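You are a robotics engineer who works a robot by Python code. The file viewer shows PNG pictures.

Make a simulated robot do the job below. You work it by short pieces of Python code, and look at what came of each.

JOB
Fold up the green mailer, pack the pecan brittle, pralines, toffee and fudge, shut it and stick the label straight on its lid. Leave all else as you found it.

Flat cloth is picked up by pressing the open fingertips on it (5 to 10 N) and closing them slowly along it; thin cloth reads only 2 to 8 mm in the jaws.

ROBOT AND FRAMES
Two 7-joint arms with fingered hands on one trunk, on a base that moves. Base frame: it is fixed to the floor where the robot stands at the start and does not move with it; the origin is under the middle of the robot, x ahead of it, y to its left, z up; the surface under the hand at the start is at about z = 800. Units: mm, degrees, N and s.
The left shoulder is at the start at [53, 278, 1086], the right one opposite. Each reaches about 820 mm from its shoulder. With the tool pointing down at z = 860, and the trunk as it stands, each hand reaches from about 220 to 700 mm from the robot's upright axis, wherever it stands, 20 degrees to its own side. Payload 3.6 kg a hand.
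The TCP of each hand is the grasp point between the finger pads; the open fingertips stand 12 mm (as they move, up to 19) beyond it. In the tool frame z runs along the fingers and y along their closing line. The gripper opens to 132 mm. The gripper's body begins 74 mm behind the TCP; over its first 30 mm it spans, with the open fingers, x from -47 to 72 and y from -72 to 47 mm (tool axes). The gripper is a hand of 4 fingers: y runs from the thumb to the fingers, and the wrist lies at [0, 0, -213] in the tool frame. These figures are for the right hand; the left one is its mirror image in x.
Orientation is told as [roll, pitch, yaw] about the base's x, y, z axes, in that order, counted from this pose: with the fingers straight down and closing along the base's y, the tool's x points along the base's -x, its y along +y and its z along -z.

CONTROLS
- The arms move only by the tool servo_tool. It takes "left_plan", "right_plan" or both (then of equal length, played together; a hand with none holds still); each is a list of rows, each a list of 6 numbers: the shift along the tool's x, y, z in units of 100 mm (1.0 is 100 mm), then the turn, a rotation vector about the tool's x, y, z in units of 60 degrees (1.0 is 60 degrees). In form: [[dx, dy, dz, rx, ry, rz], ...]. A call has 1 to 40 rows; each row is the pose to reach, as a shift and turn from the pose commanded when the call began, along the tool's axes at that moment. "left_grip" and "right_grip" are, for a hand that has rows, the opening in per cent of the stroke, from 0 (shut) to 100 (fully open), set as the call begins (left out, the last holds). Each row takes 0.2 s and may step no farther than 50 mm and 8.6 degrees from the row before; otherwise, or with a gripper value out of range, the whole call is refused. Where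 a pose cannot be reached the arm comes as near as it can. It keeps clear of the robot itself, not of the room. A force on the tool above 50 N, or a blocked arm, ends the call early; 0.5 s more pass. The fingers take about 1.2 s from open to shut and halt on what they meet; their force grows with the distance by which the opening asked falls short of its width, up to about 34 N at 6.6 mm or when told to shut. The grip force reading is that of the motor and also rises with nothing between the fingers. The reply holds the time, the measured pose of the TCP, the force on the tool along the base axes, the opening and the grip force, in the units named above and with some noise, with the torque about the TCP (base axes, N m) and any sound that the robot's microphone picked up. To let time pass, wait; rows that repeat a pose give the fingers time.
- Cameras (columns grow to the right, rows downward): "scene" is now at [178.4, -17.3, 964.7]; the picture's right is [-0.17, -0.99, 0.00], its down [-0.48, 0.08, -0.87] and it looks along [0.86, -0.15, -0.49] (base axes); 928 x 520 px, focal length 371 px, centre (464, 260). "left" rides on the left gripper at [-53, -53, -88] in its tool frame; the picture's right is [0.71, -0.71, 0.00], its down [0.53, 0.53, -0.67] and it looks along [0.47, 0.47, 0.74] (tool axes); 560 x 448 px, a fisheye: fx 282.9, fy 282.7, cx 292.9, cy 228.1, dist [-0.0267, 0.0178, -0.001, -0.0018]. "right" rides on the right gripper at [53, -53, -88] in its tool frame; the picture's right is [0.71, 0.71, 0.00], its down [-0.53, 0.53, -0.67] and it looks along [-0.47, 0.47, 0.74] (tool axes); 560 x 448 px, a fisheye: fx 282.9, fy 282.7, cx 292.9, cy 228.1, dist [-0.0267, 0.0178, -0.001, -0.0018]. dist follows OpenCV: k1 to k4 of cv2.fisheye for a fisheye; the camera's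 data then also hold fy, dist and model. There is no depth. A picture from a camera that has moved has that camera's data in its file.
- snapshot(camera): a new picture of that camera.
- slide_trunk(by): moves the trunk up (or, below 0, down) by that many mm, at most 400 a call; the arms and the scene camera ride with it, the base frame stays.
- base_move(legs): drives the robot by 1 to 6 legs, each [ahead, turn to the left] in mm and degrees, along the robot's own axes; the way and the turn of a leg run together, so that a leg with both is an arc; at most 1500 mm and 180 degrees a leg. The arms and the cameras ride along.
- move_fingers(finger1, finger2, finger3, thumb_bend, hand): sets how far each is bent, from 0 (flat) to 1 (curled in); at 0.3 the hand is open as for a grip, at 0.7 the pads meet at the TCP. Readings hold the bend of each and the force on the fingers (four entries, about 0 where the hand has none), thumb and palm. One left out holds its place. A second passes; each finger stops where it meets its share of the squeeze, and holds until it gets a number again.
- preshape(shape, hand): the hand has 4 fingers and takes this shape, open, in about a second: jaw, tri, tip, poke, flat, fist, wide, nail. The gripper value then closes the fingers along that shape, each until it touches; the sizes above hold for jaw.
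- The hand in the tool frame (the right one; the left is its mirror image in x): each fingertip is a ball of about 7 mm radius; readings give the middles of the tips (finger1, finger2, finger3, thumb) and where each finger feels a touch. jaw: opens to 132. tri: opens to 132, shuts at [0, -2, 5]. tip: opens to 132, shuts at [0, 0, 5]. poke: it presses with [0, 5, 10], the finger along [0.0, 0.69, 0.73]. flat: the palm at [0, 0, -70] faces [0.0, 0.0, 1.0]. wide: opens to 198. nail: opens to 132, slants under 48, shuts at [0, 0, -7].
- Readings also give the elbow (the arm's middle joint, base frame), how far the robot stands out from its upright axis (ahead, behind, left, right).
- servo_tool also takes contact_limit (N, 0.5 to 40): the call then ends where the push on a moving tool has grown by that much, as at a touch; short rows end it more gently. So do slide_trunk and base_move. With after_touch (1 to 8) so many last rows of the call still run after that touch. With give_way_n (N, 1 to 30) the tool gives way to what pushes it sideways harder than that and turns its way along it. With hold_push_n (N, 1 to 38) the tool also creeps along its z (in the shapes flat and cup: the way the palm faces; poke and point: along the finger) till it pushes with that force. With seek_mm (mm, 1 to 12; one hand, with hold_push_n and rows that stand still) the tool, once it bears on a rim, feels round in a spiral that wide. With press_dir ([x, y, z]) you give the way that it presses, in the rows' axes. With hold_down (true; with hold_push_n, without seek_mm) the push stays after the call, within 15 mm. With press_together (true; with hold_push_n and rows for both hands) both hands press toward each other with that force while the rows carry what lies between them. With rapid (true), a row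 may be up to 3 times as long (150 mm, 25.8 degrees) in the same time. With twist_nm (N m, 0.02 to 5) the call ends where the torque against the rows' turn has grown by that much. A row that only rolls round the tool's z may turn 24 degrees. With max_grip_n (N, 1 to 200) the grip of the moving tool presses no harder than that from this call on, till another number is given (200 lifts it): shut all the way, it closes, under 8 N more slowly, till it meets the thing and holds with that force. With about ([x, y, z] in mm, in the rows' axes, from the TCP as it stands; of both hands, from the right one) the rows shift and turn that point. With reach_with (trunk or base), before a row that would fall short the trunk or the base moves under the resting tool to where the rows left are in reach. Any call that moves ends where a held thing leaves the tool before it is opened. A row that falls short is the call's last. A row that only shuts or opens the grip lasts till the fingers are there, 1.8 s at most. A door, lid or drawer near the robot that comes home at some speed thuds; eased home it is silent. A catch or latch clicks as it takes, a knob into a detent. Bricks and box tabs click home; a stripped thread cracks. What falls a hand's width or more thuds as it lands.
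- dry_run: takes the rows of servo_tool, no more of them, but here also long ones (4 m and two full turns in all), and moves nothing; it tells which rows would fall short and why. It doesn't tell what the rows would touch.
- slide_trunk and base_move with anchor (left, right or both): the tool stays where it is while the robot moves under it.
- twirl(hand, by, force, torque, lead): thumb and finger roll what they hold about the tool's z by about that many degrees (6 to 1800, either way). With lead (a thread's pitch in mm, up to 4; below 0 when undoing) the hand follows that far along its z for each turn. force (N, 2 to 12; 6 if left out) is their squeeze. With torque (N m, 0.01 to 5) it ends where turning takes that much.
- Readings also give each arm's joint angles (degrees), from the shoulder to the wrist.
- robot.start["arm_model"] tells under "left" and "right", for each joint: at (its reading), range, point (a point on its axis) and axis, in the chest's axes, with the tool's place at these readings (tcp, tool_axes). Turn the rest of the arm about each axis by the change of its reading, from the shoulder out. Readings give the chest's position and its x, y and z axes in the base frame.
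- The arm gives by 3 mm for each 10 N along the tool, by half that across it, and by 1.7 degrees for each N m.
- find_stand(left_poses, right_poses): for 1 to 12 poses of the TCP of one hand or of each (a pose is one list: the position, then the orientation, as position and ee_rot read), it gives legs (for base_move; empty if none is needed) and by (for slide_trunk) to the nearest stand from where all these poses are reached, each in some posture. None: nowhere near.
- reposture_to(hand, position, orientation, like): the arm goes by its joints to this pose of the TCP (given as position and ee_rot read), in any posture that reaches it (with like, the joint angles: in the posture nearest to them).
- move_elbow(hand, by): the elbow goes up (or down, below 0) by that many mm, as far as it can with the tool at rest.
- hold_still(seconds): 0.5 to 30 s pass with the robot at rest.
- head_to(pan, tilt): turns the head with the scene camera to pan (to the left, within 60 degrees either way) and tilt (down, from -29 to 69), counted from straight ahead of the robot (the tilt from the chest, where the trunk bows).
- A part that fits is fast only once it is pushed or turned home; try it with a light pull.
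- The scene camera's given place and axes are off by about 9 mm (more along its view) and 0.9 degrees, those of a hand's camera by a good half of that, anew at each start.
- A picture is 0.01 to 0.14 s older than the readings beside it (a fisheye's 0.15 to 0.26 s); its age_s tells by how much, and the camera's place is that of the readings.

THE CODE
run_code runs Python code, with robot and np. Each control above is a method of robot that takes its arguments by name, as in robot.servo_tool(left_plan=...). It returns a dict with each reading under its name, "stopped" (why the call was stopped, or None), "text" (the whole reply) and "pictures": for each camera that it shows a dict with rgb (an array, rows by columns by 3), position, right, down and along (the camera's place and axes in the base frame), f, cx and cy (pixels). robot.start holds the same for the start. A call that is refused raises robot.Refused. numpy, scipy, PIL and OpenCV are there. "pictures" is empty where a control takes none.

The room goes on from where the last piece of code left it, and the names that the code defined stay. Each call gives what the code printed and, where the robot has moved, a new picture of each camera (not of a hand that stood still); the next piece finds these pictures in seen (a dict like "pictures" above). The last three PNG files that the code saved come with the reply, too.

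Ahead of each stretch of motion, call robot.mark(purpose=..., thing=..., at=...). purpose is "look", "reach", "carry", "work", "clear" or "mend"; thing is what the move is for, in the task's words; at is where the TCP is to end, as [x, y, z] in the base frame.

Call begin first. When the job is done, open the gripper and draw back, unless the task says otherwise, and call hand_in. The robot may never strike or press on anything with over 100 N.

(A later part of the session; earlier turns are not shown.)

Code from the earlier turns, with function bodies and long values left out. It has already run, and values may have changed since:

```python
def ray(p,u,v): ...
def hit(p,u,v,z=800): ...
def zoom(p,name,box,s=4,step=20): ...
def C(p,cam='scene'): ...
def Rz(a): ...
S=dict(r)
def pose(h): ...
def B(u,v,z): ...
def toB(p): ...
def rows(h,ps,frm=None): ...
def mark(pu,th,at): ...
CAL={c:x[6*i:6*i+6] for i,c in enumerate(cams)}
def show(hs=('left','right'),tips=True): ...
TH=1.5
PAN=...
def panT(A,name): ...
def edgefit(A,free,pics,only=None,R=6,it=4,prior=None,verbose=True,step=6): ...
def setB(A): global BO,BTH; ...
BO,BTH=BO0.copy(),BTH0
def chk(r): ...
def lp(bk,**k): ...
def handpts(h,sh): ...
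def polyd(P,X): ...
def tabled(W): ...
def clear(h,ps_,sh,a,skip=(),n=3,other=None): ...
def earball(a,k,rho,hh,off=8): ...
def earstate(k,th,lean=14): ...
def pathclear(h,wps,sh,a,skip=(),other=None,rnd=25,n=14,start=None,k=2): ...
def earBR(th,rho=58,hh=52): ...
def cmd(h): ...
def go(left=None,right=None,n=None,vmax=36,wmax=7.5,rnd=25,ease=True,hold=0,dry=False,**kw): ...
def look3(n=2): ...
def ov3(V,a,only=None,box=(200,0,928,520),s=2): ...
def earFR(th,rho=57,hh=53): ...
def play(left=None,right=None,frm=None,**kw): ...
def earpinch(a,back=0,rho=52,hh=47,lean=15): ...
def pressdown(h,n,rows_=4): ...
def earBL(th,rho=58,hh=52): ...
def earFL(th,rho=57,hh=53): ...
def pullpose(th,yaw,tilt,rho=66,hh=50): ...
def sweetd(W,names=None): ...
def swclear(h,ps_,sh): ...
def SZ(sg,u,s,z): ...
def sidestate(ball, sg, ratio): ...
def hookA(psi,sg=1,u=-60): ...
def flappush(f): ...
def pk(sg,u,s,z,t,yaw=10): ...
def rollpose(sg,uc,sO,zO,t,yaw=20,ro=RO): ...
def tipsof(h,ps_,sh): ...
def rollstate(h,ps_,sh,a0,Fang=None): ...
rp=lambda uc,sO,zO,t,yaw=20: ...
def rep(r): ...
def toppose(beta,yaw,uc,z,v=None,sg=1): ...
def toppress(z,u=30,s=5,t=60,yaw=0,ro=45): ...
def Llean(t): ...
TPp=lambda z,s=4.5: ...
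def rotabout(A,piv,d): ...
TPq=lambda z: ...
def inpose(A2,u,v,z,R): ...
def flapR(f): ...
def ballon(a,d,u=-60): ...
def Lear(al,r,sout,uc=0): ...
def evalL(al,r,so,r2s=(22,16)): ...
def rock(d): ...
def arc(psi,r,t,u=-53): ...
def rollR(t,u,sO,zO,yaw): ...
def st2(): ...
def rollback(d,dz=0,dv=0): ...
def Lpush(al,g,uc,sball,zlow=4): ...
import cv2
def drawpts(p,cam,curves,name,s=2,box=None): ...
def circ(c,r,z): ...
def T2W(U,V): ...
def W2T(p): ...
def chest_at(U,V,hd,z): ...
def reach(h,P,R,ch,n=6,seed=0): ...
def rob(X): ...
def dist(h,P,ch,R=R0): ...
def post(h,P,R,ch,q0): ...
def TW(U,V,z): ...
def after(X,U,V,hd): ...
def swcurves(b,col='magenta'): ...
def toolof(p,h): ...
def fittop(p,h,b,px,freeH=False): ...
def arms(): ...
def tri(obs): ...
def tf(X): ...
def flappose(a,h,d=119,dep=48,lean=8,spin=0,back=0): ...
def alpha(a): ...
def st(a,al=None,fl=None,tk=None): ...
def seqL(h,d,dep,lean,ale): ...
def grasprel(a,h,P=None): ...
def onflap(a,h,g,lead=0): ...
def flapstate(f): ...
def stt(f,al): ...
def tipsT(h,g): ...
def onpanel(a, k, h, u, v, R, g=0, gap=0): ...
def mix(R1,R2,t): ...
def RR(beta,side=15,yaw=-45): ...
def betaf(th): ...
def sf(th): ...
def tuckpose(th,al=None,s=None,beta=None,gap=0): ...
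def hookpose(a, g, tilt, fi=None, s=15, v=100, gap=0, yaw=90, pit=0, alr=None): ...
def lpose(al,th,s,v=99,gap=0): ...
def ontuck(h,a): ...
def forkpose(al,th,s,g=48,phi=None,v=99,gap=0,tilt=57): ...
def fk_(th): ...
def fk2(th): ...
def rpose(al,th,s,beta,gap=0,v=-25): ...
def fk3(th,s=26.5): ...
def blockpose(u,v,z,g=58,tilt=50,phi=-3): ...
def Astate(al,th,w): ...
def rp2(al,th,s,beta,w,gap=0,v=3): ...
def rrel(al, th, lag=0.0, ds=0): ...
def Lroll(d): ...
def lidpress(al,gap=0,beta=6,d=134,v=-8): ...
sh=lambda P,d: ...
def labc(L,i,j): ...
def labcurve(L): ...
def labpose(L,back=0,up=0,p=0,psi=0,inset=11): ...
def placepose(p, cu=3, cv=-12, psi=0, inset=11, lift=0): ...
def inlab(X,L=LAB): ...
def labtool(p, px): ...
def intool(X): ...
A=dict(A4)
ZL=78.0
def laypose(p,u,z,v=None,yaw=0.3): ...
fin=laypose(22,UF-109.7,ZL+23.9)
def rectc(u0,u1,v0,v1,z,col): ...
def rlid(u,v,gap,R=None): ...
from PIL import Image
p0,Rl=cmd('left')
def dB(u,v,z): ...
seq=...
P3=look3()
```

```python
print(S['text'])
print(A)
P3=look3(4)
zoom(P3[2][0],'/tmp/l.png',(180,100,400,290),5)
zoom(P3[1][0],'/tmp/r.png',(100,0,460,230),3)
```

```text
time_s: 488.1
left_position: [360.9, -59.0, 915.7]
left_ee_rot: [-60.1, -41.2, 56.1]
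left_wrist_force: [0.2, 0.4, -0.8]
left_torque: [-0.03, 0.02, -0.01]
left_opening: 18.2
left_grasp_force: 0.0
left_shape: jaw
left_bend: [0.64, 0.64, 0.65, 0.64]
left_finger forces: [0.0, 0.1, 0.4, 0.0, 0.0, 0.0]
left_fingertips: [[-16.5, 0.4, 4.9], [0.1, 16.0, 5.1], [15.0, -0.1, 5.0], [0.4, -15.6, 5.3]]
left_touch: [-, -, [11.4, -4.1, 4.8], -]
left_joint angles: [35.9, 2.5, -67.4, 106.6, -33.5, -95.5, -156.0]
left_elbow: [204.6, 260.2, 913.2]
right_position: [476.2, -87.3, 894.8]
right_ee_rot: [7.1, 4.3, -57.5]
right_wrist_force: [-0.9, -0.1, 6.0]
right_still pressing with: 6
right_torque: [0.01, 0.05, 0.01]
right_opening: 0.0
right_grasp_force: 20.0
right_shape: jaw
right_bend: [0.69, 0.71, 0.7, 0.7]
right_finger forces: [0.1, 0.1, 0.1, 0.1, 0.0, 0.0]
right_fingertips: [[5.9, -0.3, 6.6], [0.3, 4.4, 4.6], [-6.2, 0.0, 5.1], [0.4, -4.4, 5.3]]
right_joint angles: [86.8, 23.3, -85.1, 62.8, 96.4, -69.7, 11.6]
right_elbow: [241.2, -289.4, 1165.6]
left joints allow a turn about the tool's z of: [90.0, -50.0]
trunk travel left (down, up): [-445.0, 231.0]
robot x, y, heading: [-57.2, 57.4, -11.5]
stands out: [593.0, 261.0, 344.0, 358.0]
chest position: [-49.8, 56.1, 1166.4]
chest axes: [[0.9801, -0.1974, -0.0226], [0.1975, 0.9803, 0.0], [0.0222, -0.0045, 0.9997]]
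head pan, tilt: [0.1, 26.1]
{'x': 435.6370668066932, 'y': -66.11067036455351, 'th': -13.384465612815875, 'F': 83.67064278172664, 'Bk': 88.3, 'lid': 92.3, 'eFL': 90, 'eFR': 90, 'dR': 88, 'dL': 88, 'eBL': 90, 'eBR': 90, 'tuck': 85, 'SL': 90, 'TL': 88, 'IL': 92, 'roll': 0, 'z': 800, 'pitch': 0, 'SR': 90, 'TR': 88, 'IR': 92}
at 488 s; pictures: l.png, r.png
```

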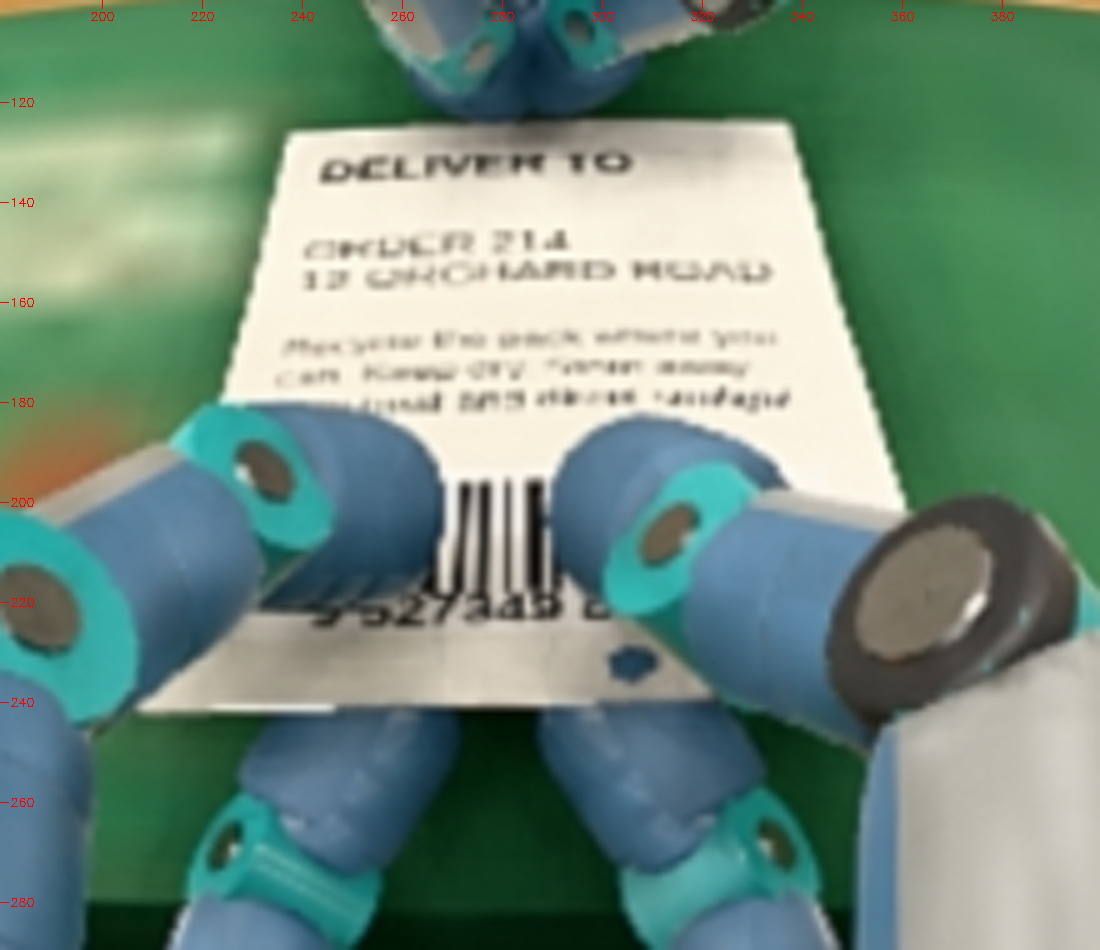

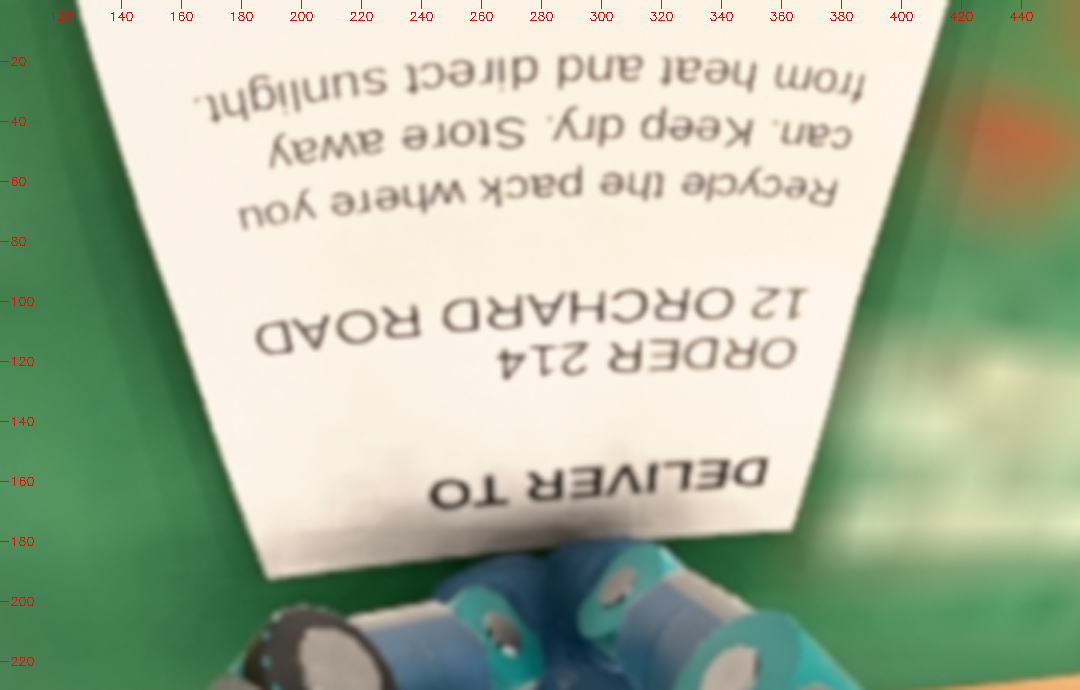

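```python
pl,pr,psn=P3[2][0],P3[1][0],P3[0][0]
for nm,a,b in [('far-left',(237.3,125.8),(363.8,176.2)),('far-right',(337.8,124.0),(188.5,192.5))]:
    X,e=tri([(pl,'left',a),(pr,'right',b)]); print(nm,toB(X).round(1),e,'| on lid from L',toB(hit(C(pl,'left'),*a,878)).round(1),'from R',toB(hit(C(pr,'right'),*b,878)).round(1))
# text features
for nm,a,b in [('D of DELIVER',(243.5,133.5),(355.5,156.5)),('D of ROAD',(334,153.5),(185,112.5)),('u of you',(335,166.5),(179.5,71.5)),('R of Recycle',(236.5,169),(378,63.5))]:
    X,e=tri([(pl,'left',a),(pr,'right',b)]); print(nm,toB(X).round(1),e)
A2=edgefit(st(A,0),['x','y','th'],P3,only=['lid','F','SL','SR','Bk','TL','TR'],R=10,it=5)
print(toB(np.array([A2['x'],A2['y'],800])), A2['th']-A['th'])
ov3(P3,A2,only=['lid','F','SL','SR'])
p,R=pose('left'); print('touch B',toB(p+R@np.array([11.4,-4.1,4.8])).round(1))
```

```text
far-left [30.6 23.4 83.1] 1.7 | on lid from L [38.1 26.4 78. ] from R [33.7 25.3 78. ]
far-right [ 26.1 -49.3  90.7] 1.3 | on lid from L [ 39.5 -51.3  78. ] from R [ 35.3 -53.5  78. ]
D of DELIVER [18.6 16.7 86.3] 2.2
D of ROAD [ -7.9 -43.   96.5] 1.9
u of you [-21.7 -41.8 100.6] 1.9
R of Recycle [-21.5  15.3  96.6] 2.6
{'x': 427.8, 'y': -64.9, 'th': -13.6} n {'Bk': 65, 'F': 37, 'SL': 104, 'SR': 59, 'TL': 70, 'TR': 39, 'lid': 59} med 0.25
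[-7.93 -0.62  0.  ] -0.1748676303614367
touch B [-71.8 -21.3 109.1]
at 488 s; pictures: a.png, b.png
```

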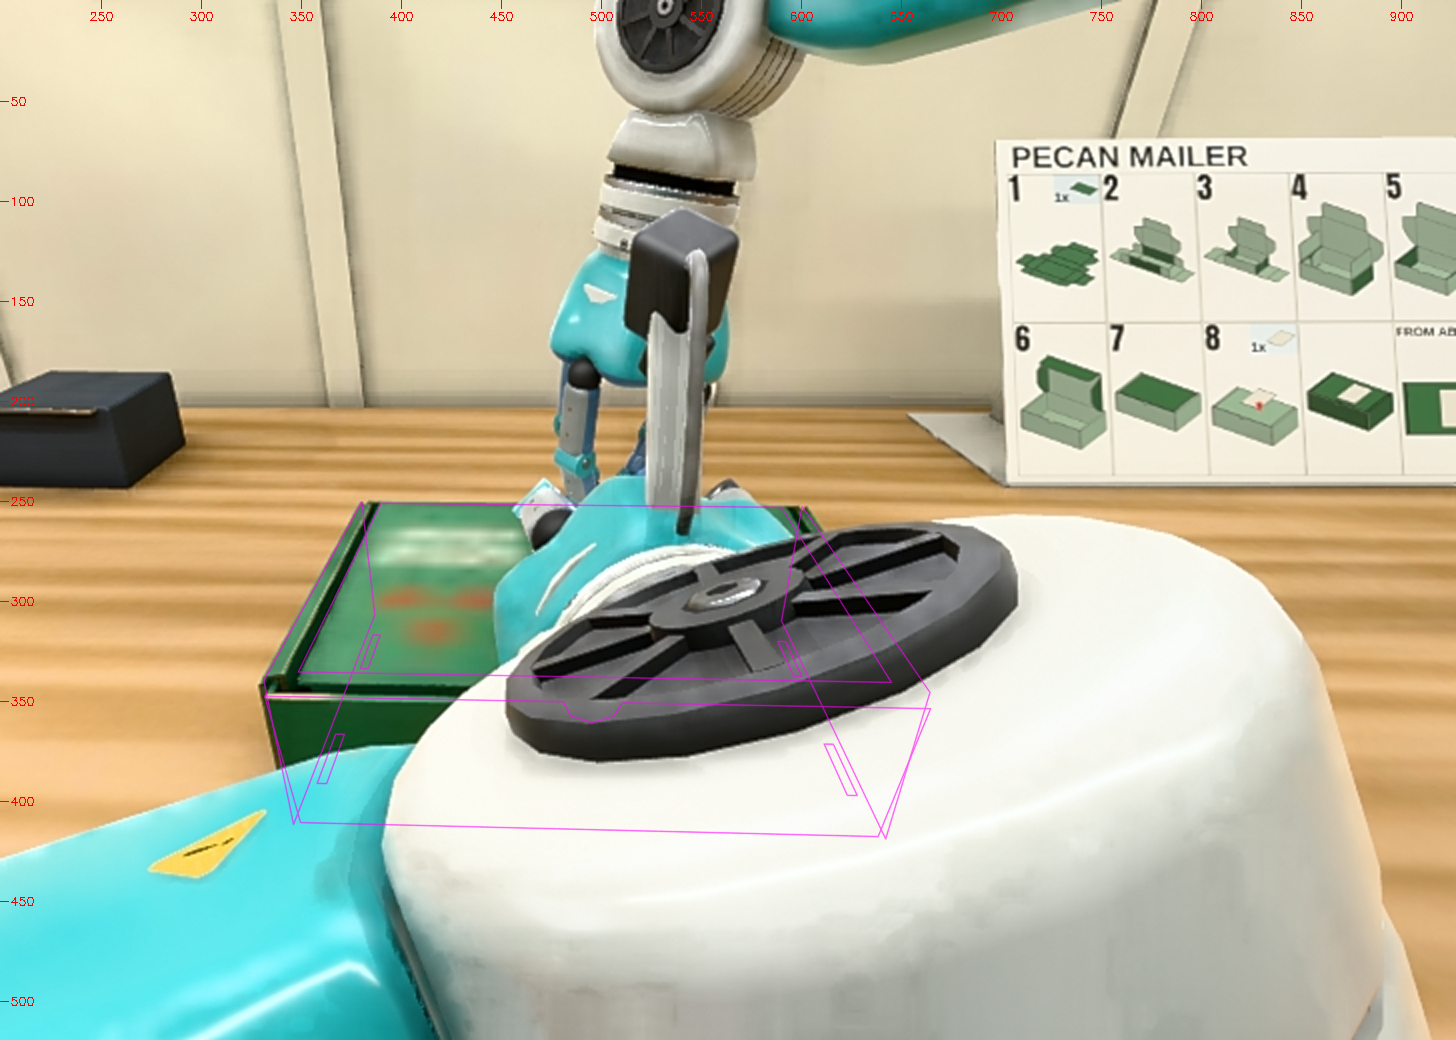

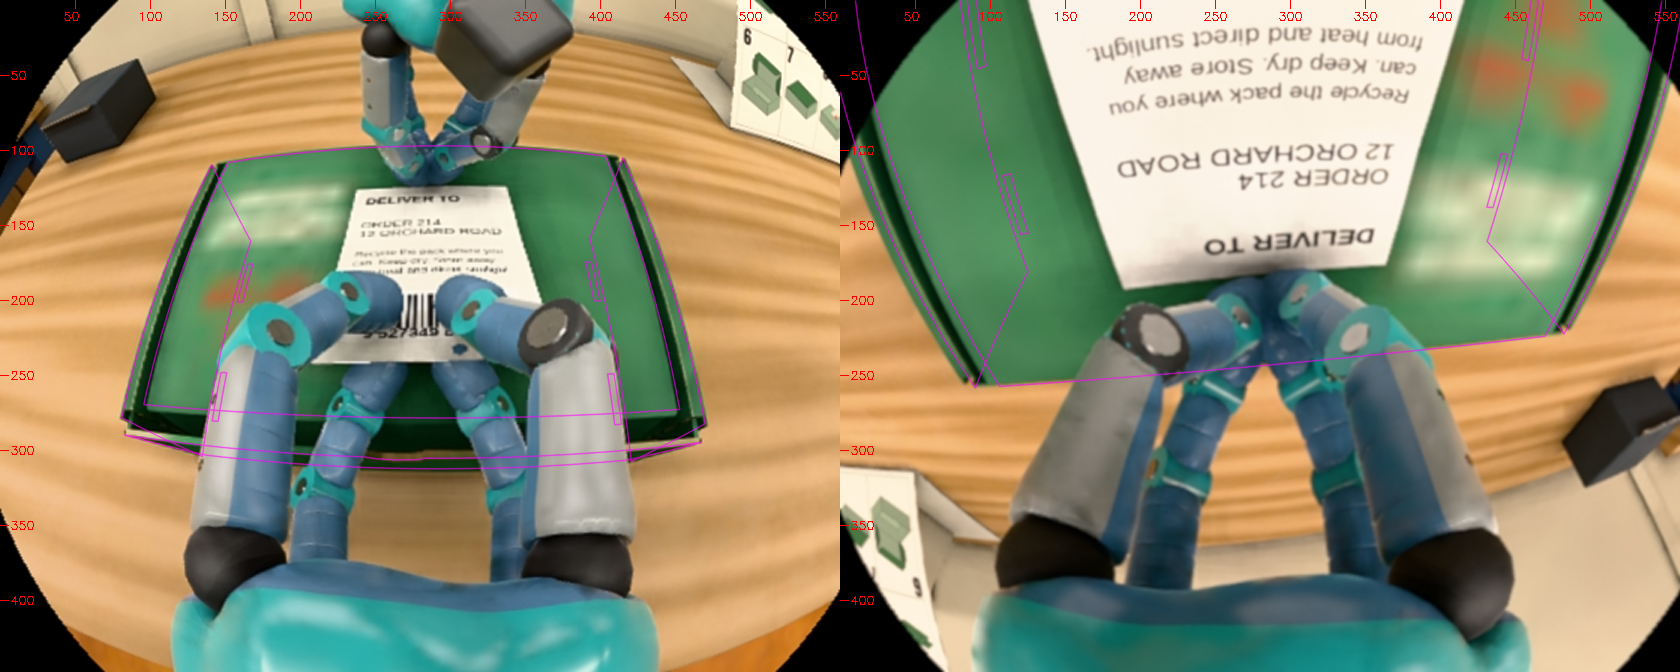

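```python
def onplane(p,cam,uv,P0,n):
    q=C(p,cam); d=ray(q,*uv); o=np.array(q['position']); return o+d*((P0-o)@n)/(d@n)
a=B(35,0,80); b=B(-71.8,0,109.1); t=(b-a)/np.linalg.norm(b-a); n=np.cross(t,dB(0,1,0)); n*=np.sign(n[2])
def whitemask(p):
    x=p['rgb'].astype(float); return x.min(2)
def edges_rows(p,ys,x0):
    w=whitemask(p); out=[]
    g=p['rgb'][...,0].astype(float)
    for y in ys:
        row=g[y]
        L=None;Rr=None
        # go outward from the label's inner margin
        xs=np.where(row>200)[0]; xs=xs[(xs>x0[0])&(xs<x0[1])]
        if len(xs)<10: continue
        l,r_=xs.min(),xs.max()
        thl=(row[l+2]+row[l-4])/2; thr=(row[r_-2]+row[r_+4])/2
        i=l+2
        while row[i]>thl: i-=1
        L=i+(thl-row[i])/(row[i+1]-row[i])+0.5
        i=r_-2
        while row[i]>thr: i+=1
        Rr=i-(thr-row[i])/(row[i-1]-row[i])+0.5
        out.append((y+0.5,L,Rr))
    return out
for y,l,r_ in edges_rows(pr,range(4,172,16),(100,425)):
    a1=toB(onplane(pr,'right',(l,y),a,n)); a2=toB(onplane(pr,'right',(r_,y),a,n))
    print('R',y,a1.round(1),a2.round(1),'w',round(a2[1]-a1[1],1),'c',round((a2[1]+a1[1])/2,1))
for uv in [(237.3,125.8),(230.5,152),(224,180),(337.8,124),(349,162),(360.5,200),(210,241.5),(280,242),(320,241.5),(306,232)]:
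    print('L',uv,toB(onplane(pl,'left',uv,a,n)).round(1))
```

```text
code265:22: RuntimeWarning: divide by zero encountered in scalar divide
  Rr=i-(thr-row[i])/(row[i-1]-row[i])+0.5
R 4.5 [-43.8 -53.9 101.5] [-42.5  22.1 101.1] w 76.0 c -15.9
R 20.5 [-39.1 -53.7 100.2] [-37.3  22.   99.7] w 75.7 c -15.9
R 36.5 [-34.2 -53.5  98.8] [-31.9  22.   98.2] w 75.5 c -15.8
R 52.5 [-29.1 -53.3  97.5] [-26.3  21.9  96.7] w 75.2 c -15.7
R 68.5 [-23.8 -53.2  96. ] [-20.5  21.9  95.1] w 75.1 c -15.6
R 84.5 [-18.2 -52.9  94.5] [-14.3  21.9  93.4] w 74.8 c -15.5
R 100.5 [-12.2 -52.7  92.9] [-7.8 21.9 91.7] w 74.6 c -15.4
R 116.5 [ -5.9 -52.6  91.1] [-0.8 22.3 89.8] w 74.8 c -15.2
code5:8: RuntimeWarning: invalid value encountered in scalar add
  t=td/(1+k[0]*t**2+k[1]*t**4+k[2]*t**6+k[3]*t**8)
R 132.5 [  0.9 -52.5  89.3] [nan nan nan] w nan c nan
R 148.5 [  8.4 -52.6  87.3] [14.5 45.6 85.6] w 98.2 c -3.5
R 164.5 [ 16.6 -52.7  85. ] [24.4 53.4 82.9] w 106.0 c 0.3
L (237.3, 125.8) [36.3 25.9 79.6]
L (230.5, 152) [ 0.  24.6 89.5]
L (224, 180) [-28.7  23.4  97.4]
L (337.8, 124) [ 38.3 -51.1  79.1]
L (349, 162) [-11.8 -51.4  92.7]
L (360.5, 200) [-45.6 -52.3 102. ]
L (210, 241.5) [-72.7  22.5 109.3]
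L (280, 242) [-72.9 -10.4 109.4]
L (320, 241.5) [-72.7 -28.6 109.3]
L (306, 232) [-67.1 -22.4 107.8]
at 488 s; pictures: none, as the robot has not moved
```

```python
A=dict(A); A.update(x=A2['x'],y=A2['y'],th=A2['th']); setB(A)
print(BTH, toB(pose('left')[0]), toB(pose('right')[0]), toB(cmd('left')[0]), toB(cmd('right')[0]))
Rv=RR(2,8)
# clearance study for the release stance
def lpose(p,h,uh=-14.3,L=32.0,v=None):
    # pinch point (5 mm beyond TCP) h above the lid, L from the hinge
    up=uh-np.sqrt(L*L-h*h); return laypose(p,up-5*np.cos(np.radians(p)),ZL+h+5*np.sin(np.radians(p)),v=v,yaw=-0.1)
for p_,h_ in [(22,22),(28,21),(32,20),(35,19),(35,17),(40,18)]:
    lp=lpose(p_,h_)
    print(p_,h_,toB(lp[0]).round(1),'shut',clear('left',lp,2,st(A,0),n=1),'open',clear('left',lp,14,st(A,0),n=1))
    for be,sd in [(2,8),(10,8),(-10,8),(2,20),(-10,20),(10,20)]:
        rp=rlid(12,-12,0,RR(be,sd))
        print('     R',be,sd,(Rz(-BTH)@rp[1][:,2]).round(2),[c for c in clear('right',rp,0,st(A,0),n=30,other=('left',lp,14)) if c[1]=='other'])
```

```text
-13.559333243177312 [-66.4   -9.97 115.7 ] [ 52.32 -10.44  94.8 ] [-66.4   -9.97 115.7 ] [ 53.22 -11.71  91.35]
22 22 [-42.2 -10.  101.9] shut [(3.3, 'lid', 'f1l1')] open [(-1.8, 'lid', 'f1l1')]
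     R 2 8 [ 0.03  0.14 -0.99] [(-0.2, 'other', 'cam')]
     R 10 8 [ 0.17  0.14 -0.98] [(-5.0, 'other', 'cam')]
     R -10 8 [-0.17  0.14 -0.98] [(16.6, 'other', 'f0l1')]
     R 2 20 [ 0.03  0.34 -0.94] [(9.4, 'other', 'cam')]
     R -10 20 [-0.16  0.34 -0.93] [(17.9, 'other', 'f0l1')]
     R 10 20 [ 0.16  0.34 -0.93] [(-4.4, 'other', 'cam')]
28 21 [-42.9 -10.  101.3] shut [(4.8, 'lid', 'f1l2')] open [(-0.4, 'lid', 'f1l2')]
     R 2 8 [ 0.03  0.14 -0.99] [(-3.1, 'other', 'cam')]
     R 10 8 [ 0.17  0.14 -0.98] [(-12.4, 'other', 'cam')]
     R -10 8 [-0.17  0.14 -0.98] [(6.9, 'other', 'cam')]
     R 2 20 [ 0.03  0.34 -0.94] [(4.8, 'other', 'cam')]
     R -10 20 [-0.16  0.34 -0.93] [(17.9, 'other', 'f0l1')]
     R 10 20 [ 0.16  0.34 -0.93] [(-8.9, 'other', 'cam')]
32 20 [-43.5 -10.  100.6] shut [(5.1, 'lid', 'f1l2')] open [(0.1, 'lid', 'f1l2')]
     R 2 8 [ 0.03  0.14 -0.99] [(-3.1, 'other', 'cam')]
     R 10 8 [ 0.17  0.14 -0.98] [(-16.6, 'other', 'cam')]
     R -10 8 [-0.17  0.14 -0.98] [(0.6, 'other', 'cam')]
     R 2 20 [ 0.03  0.34 -0.94] [(1.7, 'other', 'cam')]
     R -10 20 [-0.16  0.34 -0.93] [(17.2, 'other', 'cam')]
     R 10 20 [ 0.16  0.34 -0.93] [(-11.6, 'other', 'cam')]
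35 19 [-44.1 -10.   99.9] shut [(5.1, 'lid', 'f1l2')] open [(0.3, 'lid', 'f1l2')]
     R 2 8 [ 0.03  0.14 -0.99] [(-4.5, 'other', 'cam')]
     R 10 8 [ 0.17  0.14 -0.98] [(-19.1, 'other', 'cam')]
     R -10 8 [-0.17  0.14 -0.98] [(-3.7, 'other', 'cam')]
     R 2 20 [ 0.03  0.34 -0.94] [(-0.2, 'other', 'cam')]
     R -10 20 [-0.16  0.34 -0.93] [(14.6, 'other', 'cam')]
     R 10 20 [ 0.16  0.34 -0.93] [(-13.2, 'other', 'cam')]
35 17 [-45.5 -10.   97.9] shut [(3.1, 'lid', 'f1l2')] open [(-1.7, 'lid', 'f1l2')]
     R 2 8 [ 0.03  0.14 -0.99] [(-4.0, 'other', 'cam')]
     R 10 8 [ 0.17  0.14 -0.98] [(-17.8, 'other', 'cam')]
     R -10 8 [-0.17  0.14 -0.98] [(-3.1, 'other', 'cam')]
     R 2 20 [ 0.03  0.34 -0.94] [(1.9, 'other', 'cam')]
     R -10 20 [-0.16  0.34 -0.93] [(14.7, 'other', 'cam')]
     R 10 20 [ 0.16  0.34 -0.93] [(-11.8, 'other', 'cam')]
40 18 [-44.6 -10.   99.2] shut [(5.4, 'lid', 'f1l2')] open [(1.1, 'lid', 'f1l2')]
     R 2 8 [ 0.03  0.14 -0.99] [(-10.9, 'other', 'cam')]
     R 10 8 [ 0.17  0.14 -0.98] [(-21.6, 'other', 'cam')]
     R -10 8 [-0.17  0.14 -0.98] [(-9.8, 'other', 'cam')]
     R 2 20 [ 0.03  0.34 -0.94] [(-4.8, 'other', 'cam')]
     R -10 20 [-0.16  0.34 -0.93] [(11.4, 'other', 'cam')]
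     R 10 20 [ 0.16  0.34 -0.93] [(-14.5, 'other', 'cam')]
at 488 s; pictures: scene
```

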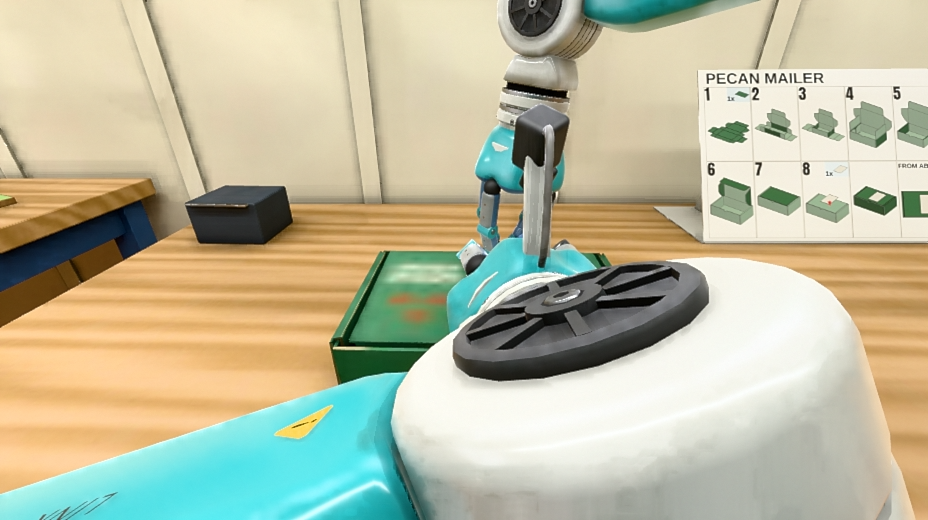

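```python
p0,Rl=cmd('left'); pr0,Rr=cmd('right')
tgt=(B(-49.0,-10.3,106.0),Rl)
s1=[(p0+dB(0,0,-2),Rl),(p0+dB(0.5,0,-4),Rl),(p0+dB(0.5,0,-4),Rl)]
Rn=RR(-10,8)
print(robot.dry_run(right_plan=rows('right',[rlid(44,-12,16,RR(-4,8)),rlid(42,-12,0,Rn),rlid(25,-12,12,Rn),rlid(8,-12,0,Rn)],(pr0,Rr)))['text'])
mark('mend','label',tgt[0])
chk(play(left=s1,frm={'left':(p0,Rl)},left_grip=0,max_grip_n=6))
show(('left',))
```

```text
every row is in reach
right fingertips at the last pose, as now bent (base frame): [[429.0, -73.0, 887.0], [437.0, -76.0, 887.0], [435.0, -83.0, 886.0], [429.0, -80.0, 887.0]]
t 489.2 stopped None
left B [-65.7 -10.4 111.2] eulB [-60.1 -41.2  69.7] F_B [ 0.7  0.8 -0.6] T [-0.01 -0.01 -0.01] open 2.4 gf 4.3 ff [0.1, 1.3, 0.3, 0.1, 0.0, 0.0]
   tipsB [[-57.6, -5.3, 113.6], [-63.9, -3.6, 103.5], [-65.0, -20.3, 100.9], [-59.2, -14.6, 112.8]] j [35.7, 2.7, -67.7, 106.1, -33.7, -95.0, -155.4]
   | left_touch: [-, [-3.9, 5.1, 4.4], -, -]
at 489 s; pictures: scene, left
```

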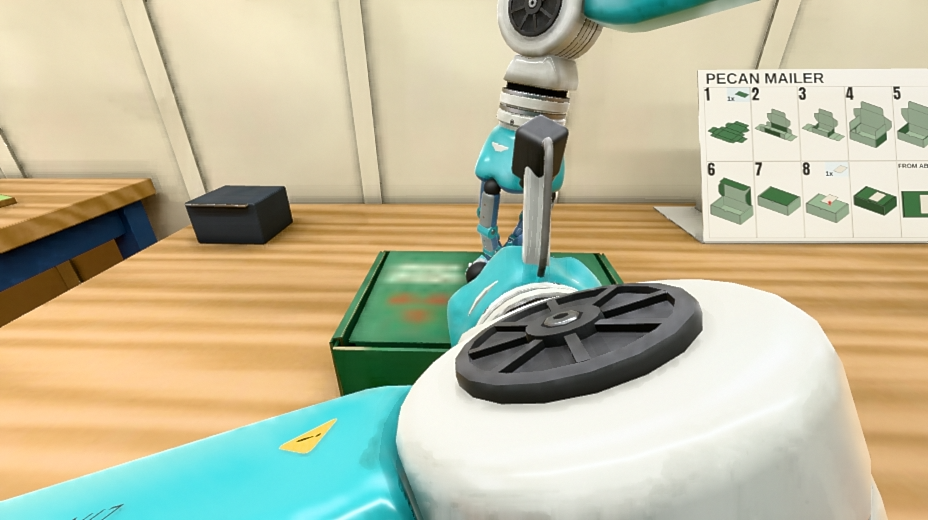

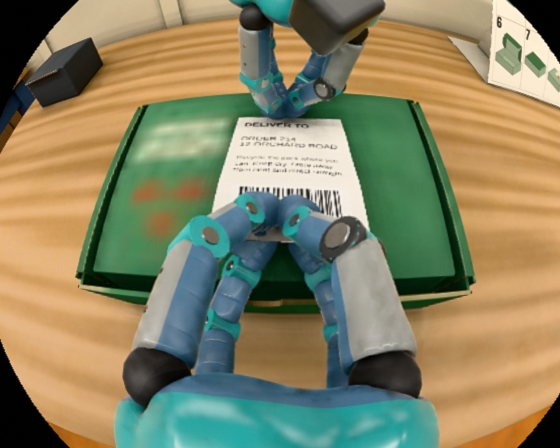

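```python
print(S['left_fingertips'],S['left_bend'])
P3=look3(3)
r=robot.snapshot(camera='left'); print(r['text'])
zoom(P3[2][0],'/tmp/l.png',(180,100,400,290),5)
zoom(P3[1][0],'/tmp/r.png',(100,0,460,230),3)
```

```text
[[-7.3, -0.1, 6.6], [-0.2, 9.4, 4.6], [13.6, -0.4, 4.4], [0.2, -5.8, 5.4]] [0.69, 0.69, 0.67, 0.7]
taken
at 489 s; pictures: l.png, r.png
```

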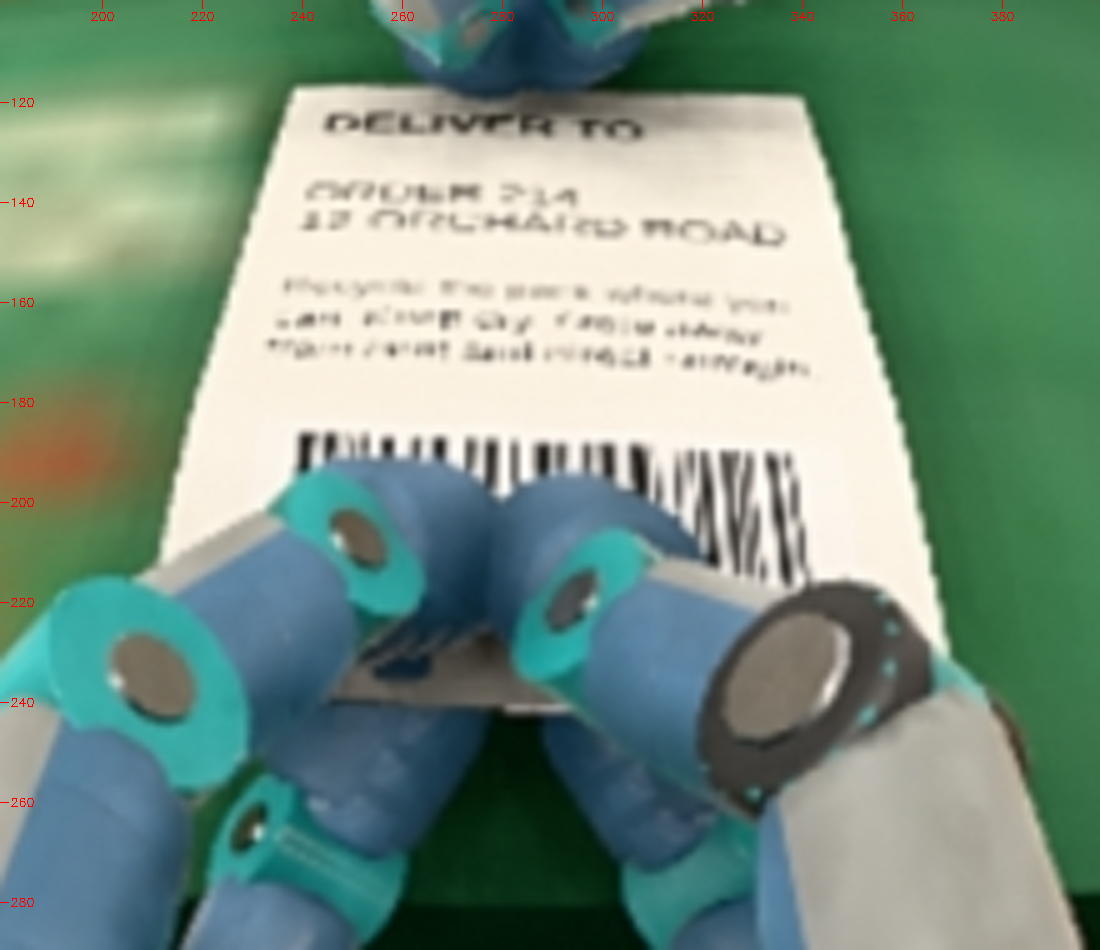

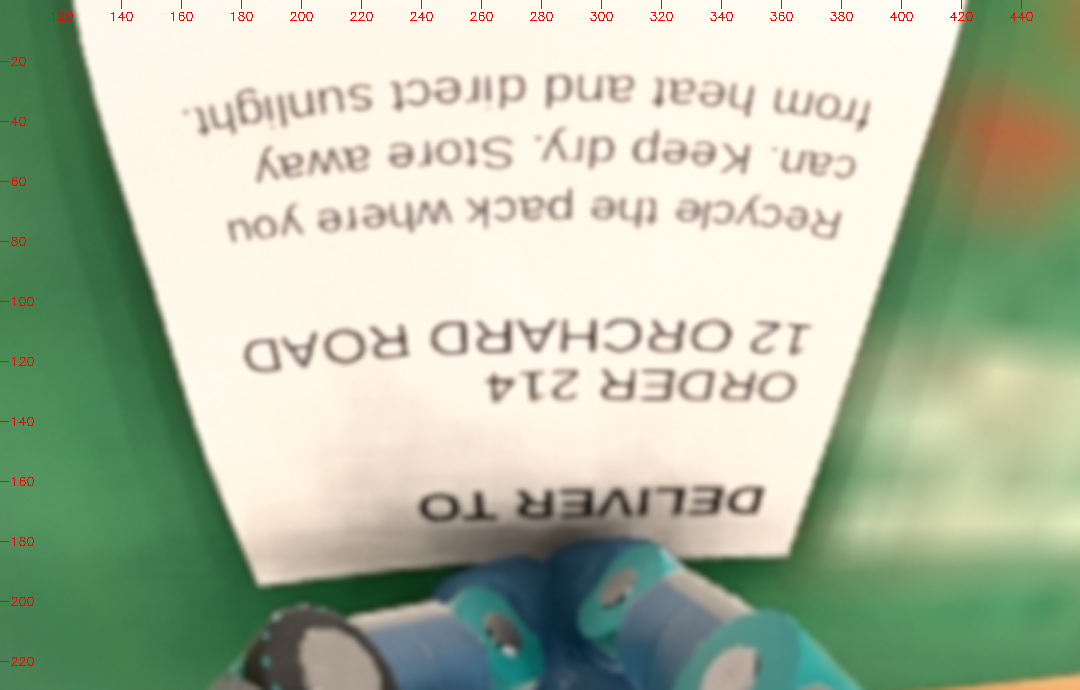

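```python
pl,pr,psn=P3[2][0],P3[1][0],P3[0][0]
for nm,a,b in [('far-left',(238.6,117.0),(362.5,184.7)),('far-right',(340.2,119.2),(185.5,195.0)),('D of DELIVER',(244.5,124.3),(353.8,166)),('D of ROAD',(337,146.5),(181,118.5)),('R of Recycle',(236.5,156.5),(379.5,74)),('u of you',(338,160.8),(175.5,76)),('t. of sunlight',(342.5,175),(161,38)),('f of from',(232.8,169),(389.5,38))]:
    X,e=tri([(pl,'left',a),(pr,'right',b)]); print(nm,toB(X).round(1),e,'| on lid from L',toB(hit(C(pl,'left'),*a,878)).round(1),'from R',toB(hit(C(pr,'right'),*b,878)).round(1))
# reference: lid corners from both cameras
def corner_zoom():
    ims=[zoom(pl,None,(120,85,170,125),8,10),zoom(pl,None,(390,85,440,125),8,10)]
    ims2=[zoom(pr,None,(460,200,510,240),8,10),zoom(pr,None,(65,235,115,275),8,10)]
    Image.fromarray(np.vstack([np.hstack(ims),np.hstack(ims2)])).save('/tmp/c.png')
corner_zoom()
zoom(psn,'/tmp/s.png',(420,220,640,320),5)
```

```text
far-left [42.3 23.6 83.9] 0.7 | on lid from L [49.9 26.  78. ] from R [46.5 26.2 78. ]
far-right [ 38.5 -51.2  86.2] 2.3 | on lid from L [ 46.7 -51.4  78. ] from R [ 44.7 -54.4  78. ]
D of DELIVER [31.1 17.2 86. ] 1.4 | on lid from L [41.  20.4 78. ] from R [35.9 20.2 78. ]
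D of ROAD [  2.7 -44.3  94.6] 2.7 | on lid from L [ 17.6 -46.   78. ] from R [  8.9 -49.2  78. ]
R of Recycle [-10.8  15.4  99.4] 1.9 | on lid from L [ 8.7 22.4 78. ] from R [-6.3 25.3 78. ]
u of you [-12.  -43.   98.2] 2.8 | on lid from L [  4.5 -45.4  78. ] from R [ -7.9 -48.7  78. ]
t. of sunlight [-24.  -44.7 100.9] 4.2 | on lid from L [ -7.4 -47.3  78. ] from R [-22.8 -52.1  78. ]
f of from [-22.8  15.4 102.9] 2.3 | on lid from L [-2.1 23.6 78. ] from R [-21.2  27.4  78. ]
at 489 s; pictures: c.png, s.png
```

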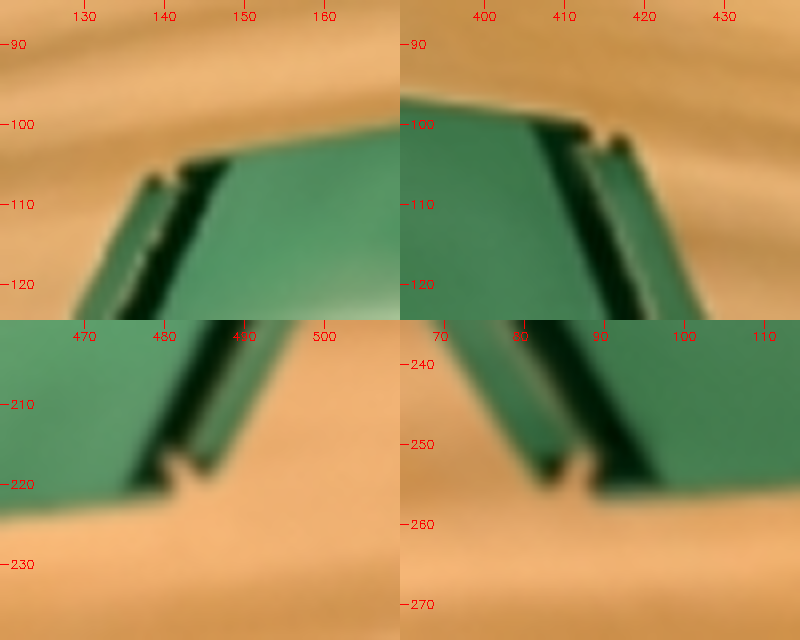

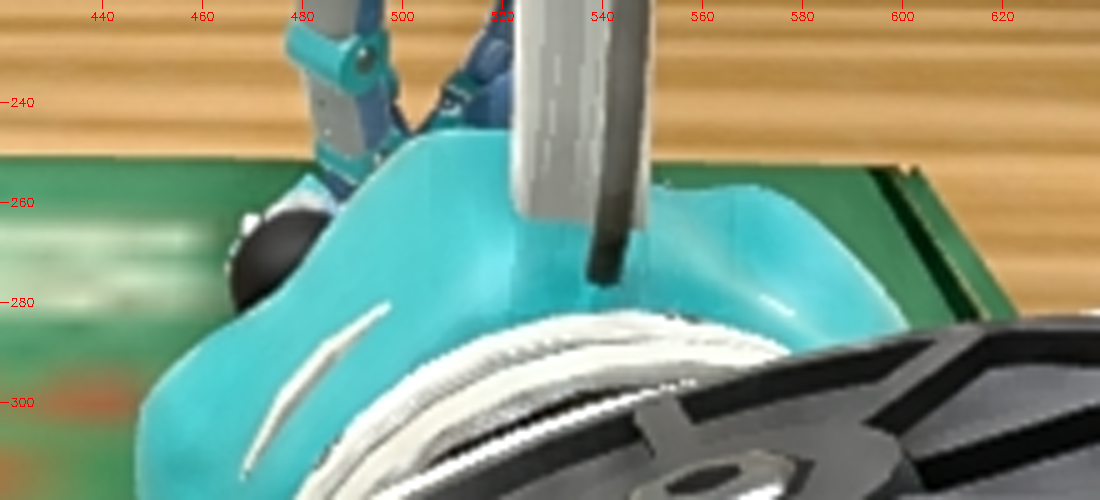

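```python
for nm,a,b in [('lid far-left',(148.3,104.5),(474.7,221.3)),('lid far-right',(405.5,99.5),(98,255.7))]:
    X,e=tri([(pl,'left',a),(pr,'right',b)]); print(nm,toB(X).round(1),e,'| on lid from L',toB(hit(C(pl,'left'),*a,878)).round(1),'from R',toB(hit(C(pr,'right'),*b,878)).round(1))
T=panT(st(A,0),'lid'); print(PAN['lid'][2], TH); print([toB((T@np.array([u,v,0,1.]))[:3]).round(1) for u,v in PAN['lid'][2]])
print(toB(C(pl,'left')['position']),toB(C(pr,'right')['position']))
print(CAL)
im=cv2.resize(pl['rgb'],None,fx=2,fy=2,interpolation=cv2.INTER_CUBIC); Image.fromarray(im).save('/tmp/l.png')
im=cv2.resize(pr['rgb'],None,fx=2,fy=2,interpolation=cv2.INTER_CUBIC); Image.fromarray(im).save('/tmp/r.png')
```

```text
lid far-left [ 76.1 113.3  81.3] 0.3 | on lid from L [ 81.1 116.6  78. ] from R [ 79.4 117.6  78. ]
lid far-right [  66.1 -107.5   90. ] 1.2 | on lid from L [  80.8 -114.4   78. ] from R [  79.6 -119.8   78. ]
[(157.5, -115.3), (313, -115.3), (313, 115.3), (157.5, 115.3)] 1.5
[array([  82.6, -115.3,   78.7]), array([ -72.9, -115.3,   78.7]), array([-72.9, 115.3,  78.7]), array([ 82.6, 115.3,  78.7])]
[-115.9   -15.95  221.12] [-27.95 -22.33 177.8 ]
{'scene': array([-1.86, -0.05, 15.85, -0.56,  0.17,  0.38]), 'left': array([ 6.08, -4.94, -6.66,  0.34,  0.21,  0.06]), 'right': array([ 2.24, -2.06,  0.27, -0.43,  0.24, -0.05])}
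at 489 s; pictures: l.png, r.png
```

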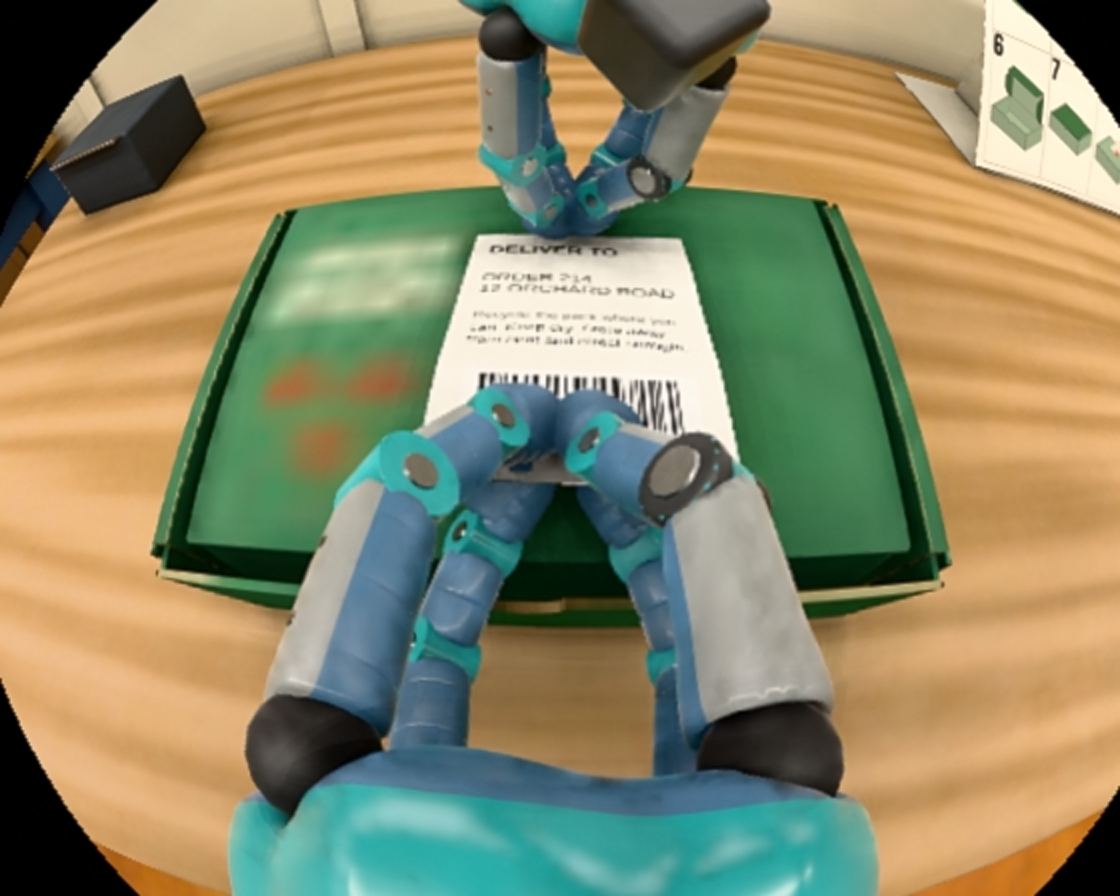

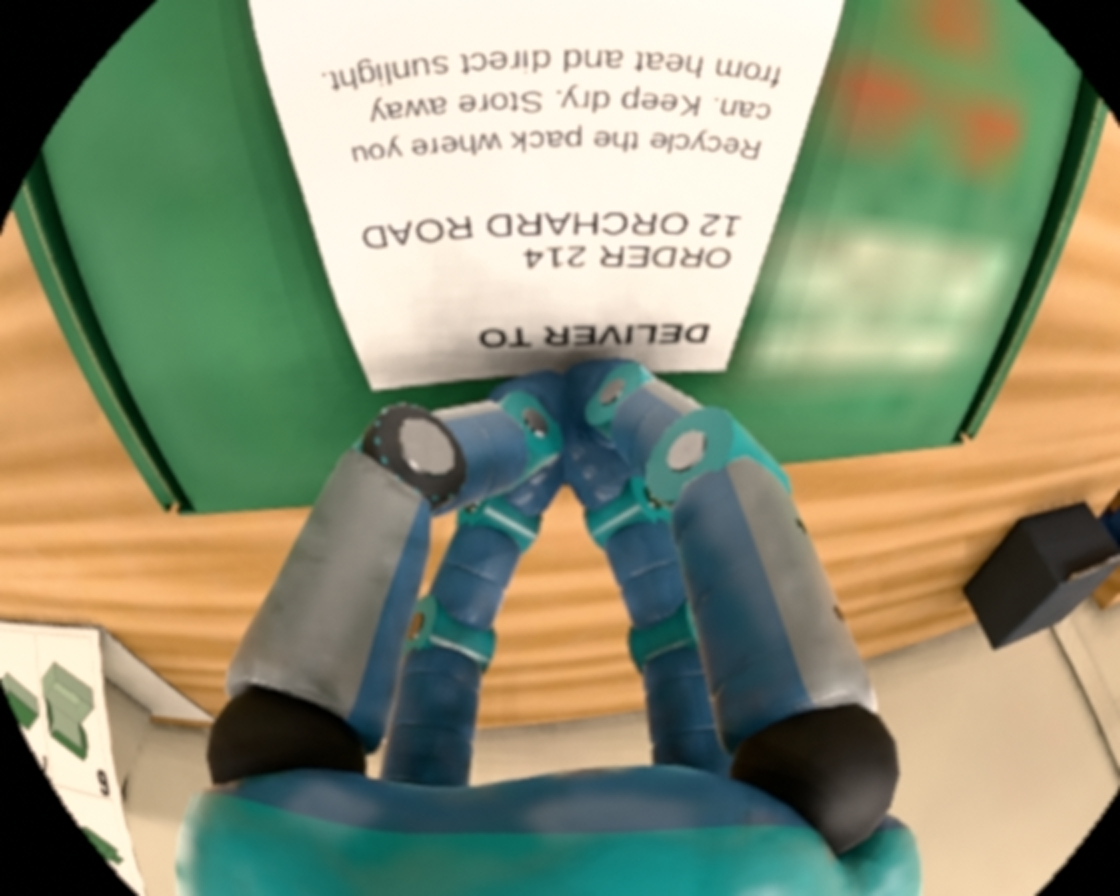

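```python
p0,Rl=cmd('left'); pr0,Rr=cmd('right')
print(toB(p0),toB(pr0))
Rn=RR(-10,8)
tl=B(-53.2,-9.6,106.8)
Lseq=[(p0+(tl-p0)*t,Rl) for t in (0,0.05,0.3,0.6,0.88,1)]
r_up=rlid(43,-12,16,Rn)
Rseq=[(pr0+dB(1,0,7),mix(Rr,Rn,0.1)),(pr0+dB(0,0,15),mix(Rr,Rn,0.3))]+[(pr0+dB(0,0,15)+(r_up[0]-pr0-dB(0,0,15))*t,mix(Rr,Rn,0.3+0.7*t)) for t in (0.3,0.6,0.88,1)]
mark('mend','label',tl)
chk(play(left=Lseq,right=Rseq,frm={'left':(p0,Rl),'right':(pr0,Rr)}))
show()
P3=look3(3); pl,pr,psn=P3[2][0],P3[1][0],P3[0][0]
zoom(pl,'/tmp/l.png',(180,100,400,290),5)
Image.fromarray(cv2.resize(pr['rgb'],None,fx=2,fy=2,interpolation=cv2.INTER_CUBIC)).save('/tmp/r.png')
```

```text
[-65.67 -10.41 111.2 ] [ 53.22 -11.71  91.35]
t 491.6 stopped None
left B [-53.8  -9.5 107. ] eulB [-60.  -41.2  69.6] F_B [0.4 0.3 0.3] T [-0.    0.01 -0.02] open 2.9 gf 4.9 ff [0.0, 4.9, 1.8, 0.0, 0.0, 0.0]
   tipsB [[-45.7, -4.4, 109.4], [-52.1, -4.1, 100.9], [-53.7, -16.9, 99.9], [-47.6, -13.8, 109.1]] j [36.3, 3.0, -66.8, 104.3, -32.8, -93.2, -154.8]
right B [ 43.4 -12.8 108. ] eulB [ -1.5  12.6 -46.1] F_B [ 0.2 -0.3  0.3] T [-0.01  0.03 -0.03] open 0.0 gf 19.9 ff [0.0, 0.0, 0.0, 0.0, 0.0, 0.0]
   tipsB [[38.1, -7.9, 102.9], [45.6, -8.9, 103.5], [46.8, -16.4, 101.7], [39.1, -14.8, 103.0]] j [86.9, 17.9, -80.9, 47.9, 105.4, -82.0, 2.6]
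   | left_touch: [-, [-1.9, 3.7, 5.0], [6.2, -1.7, 3.7], -]
at 492 s; pictures: scene, right, left, l.png, r.png
```

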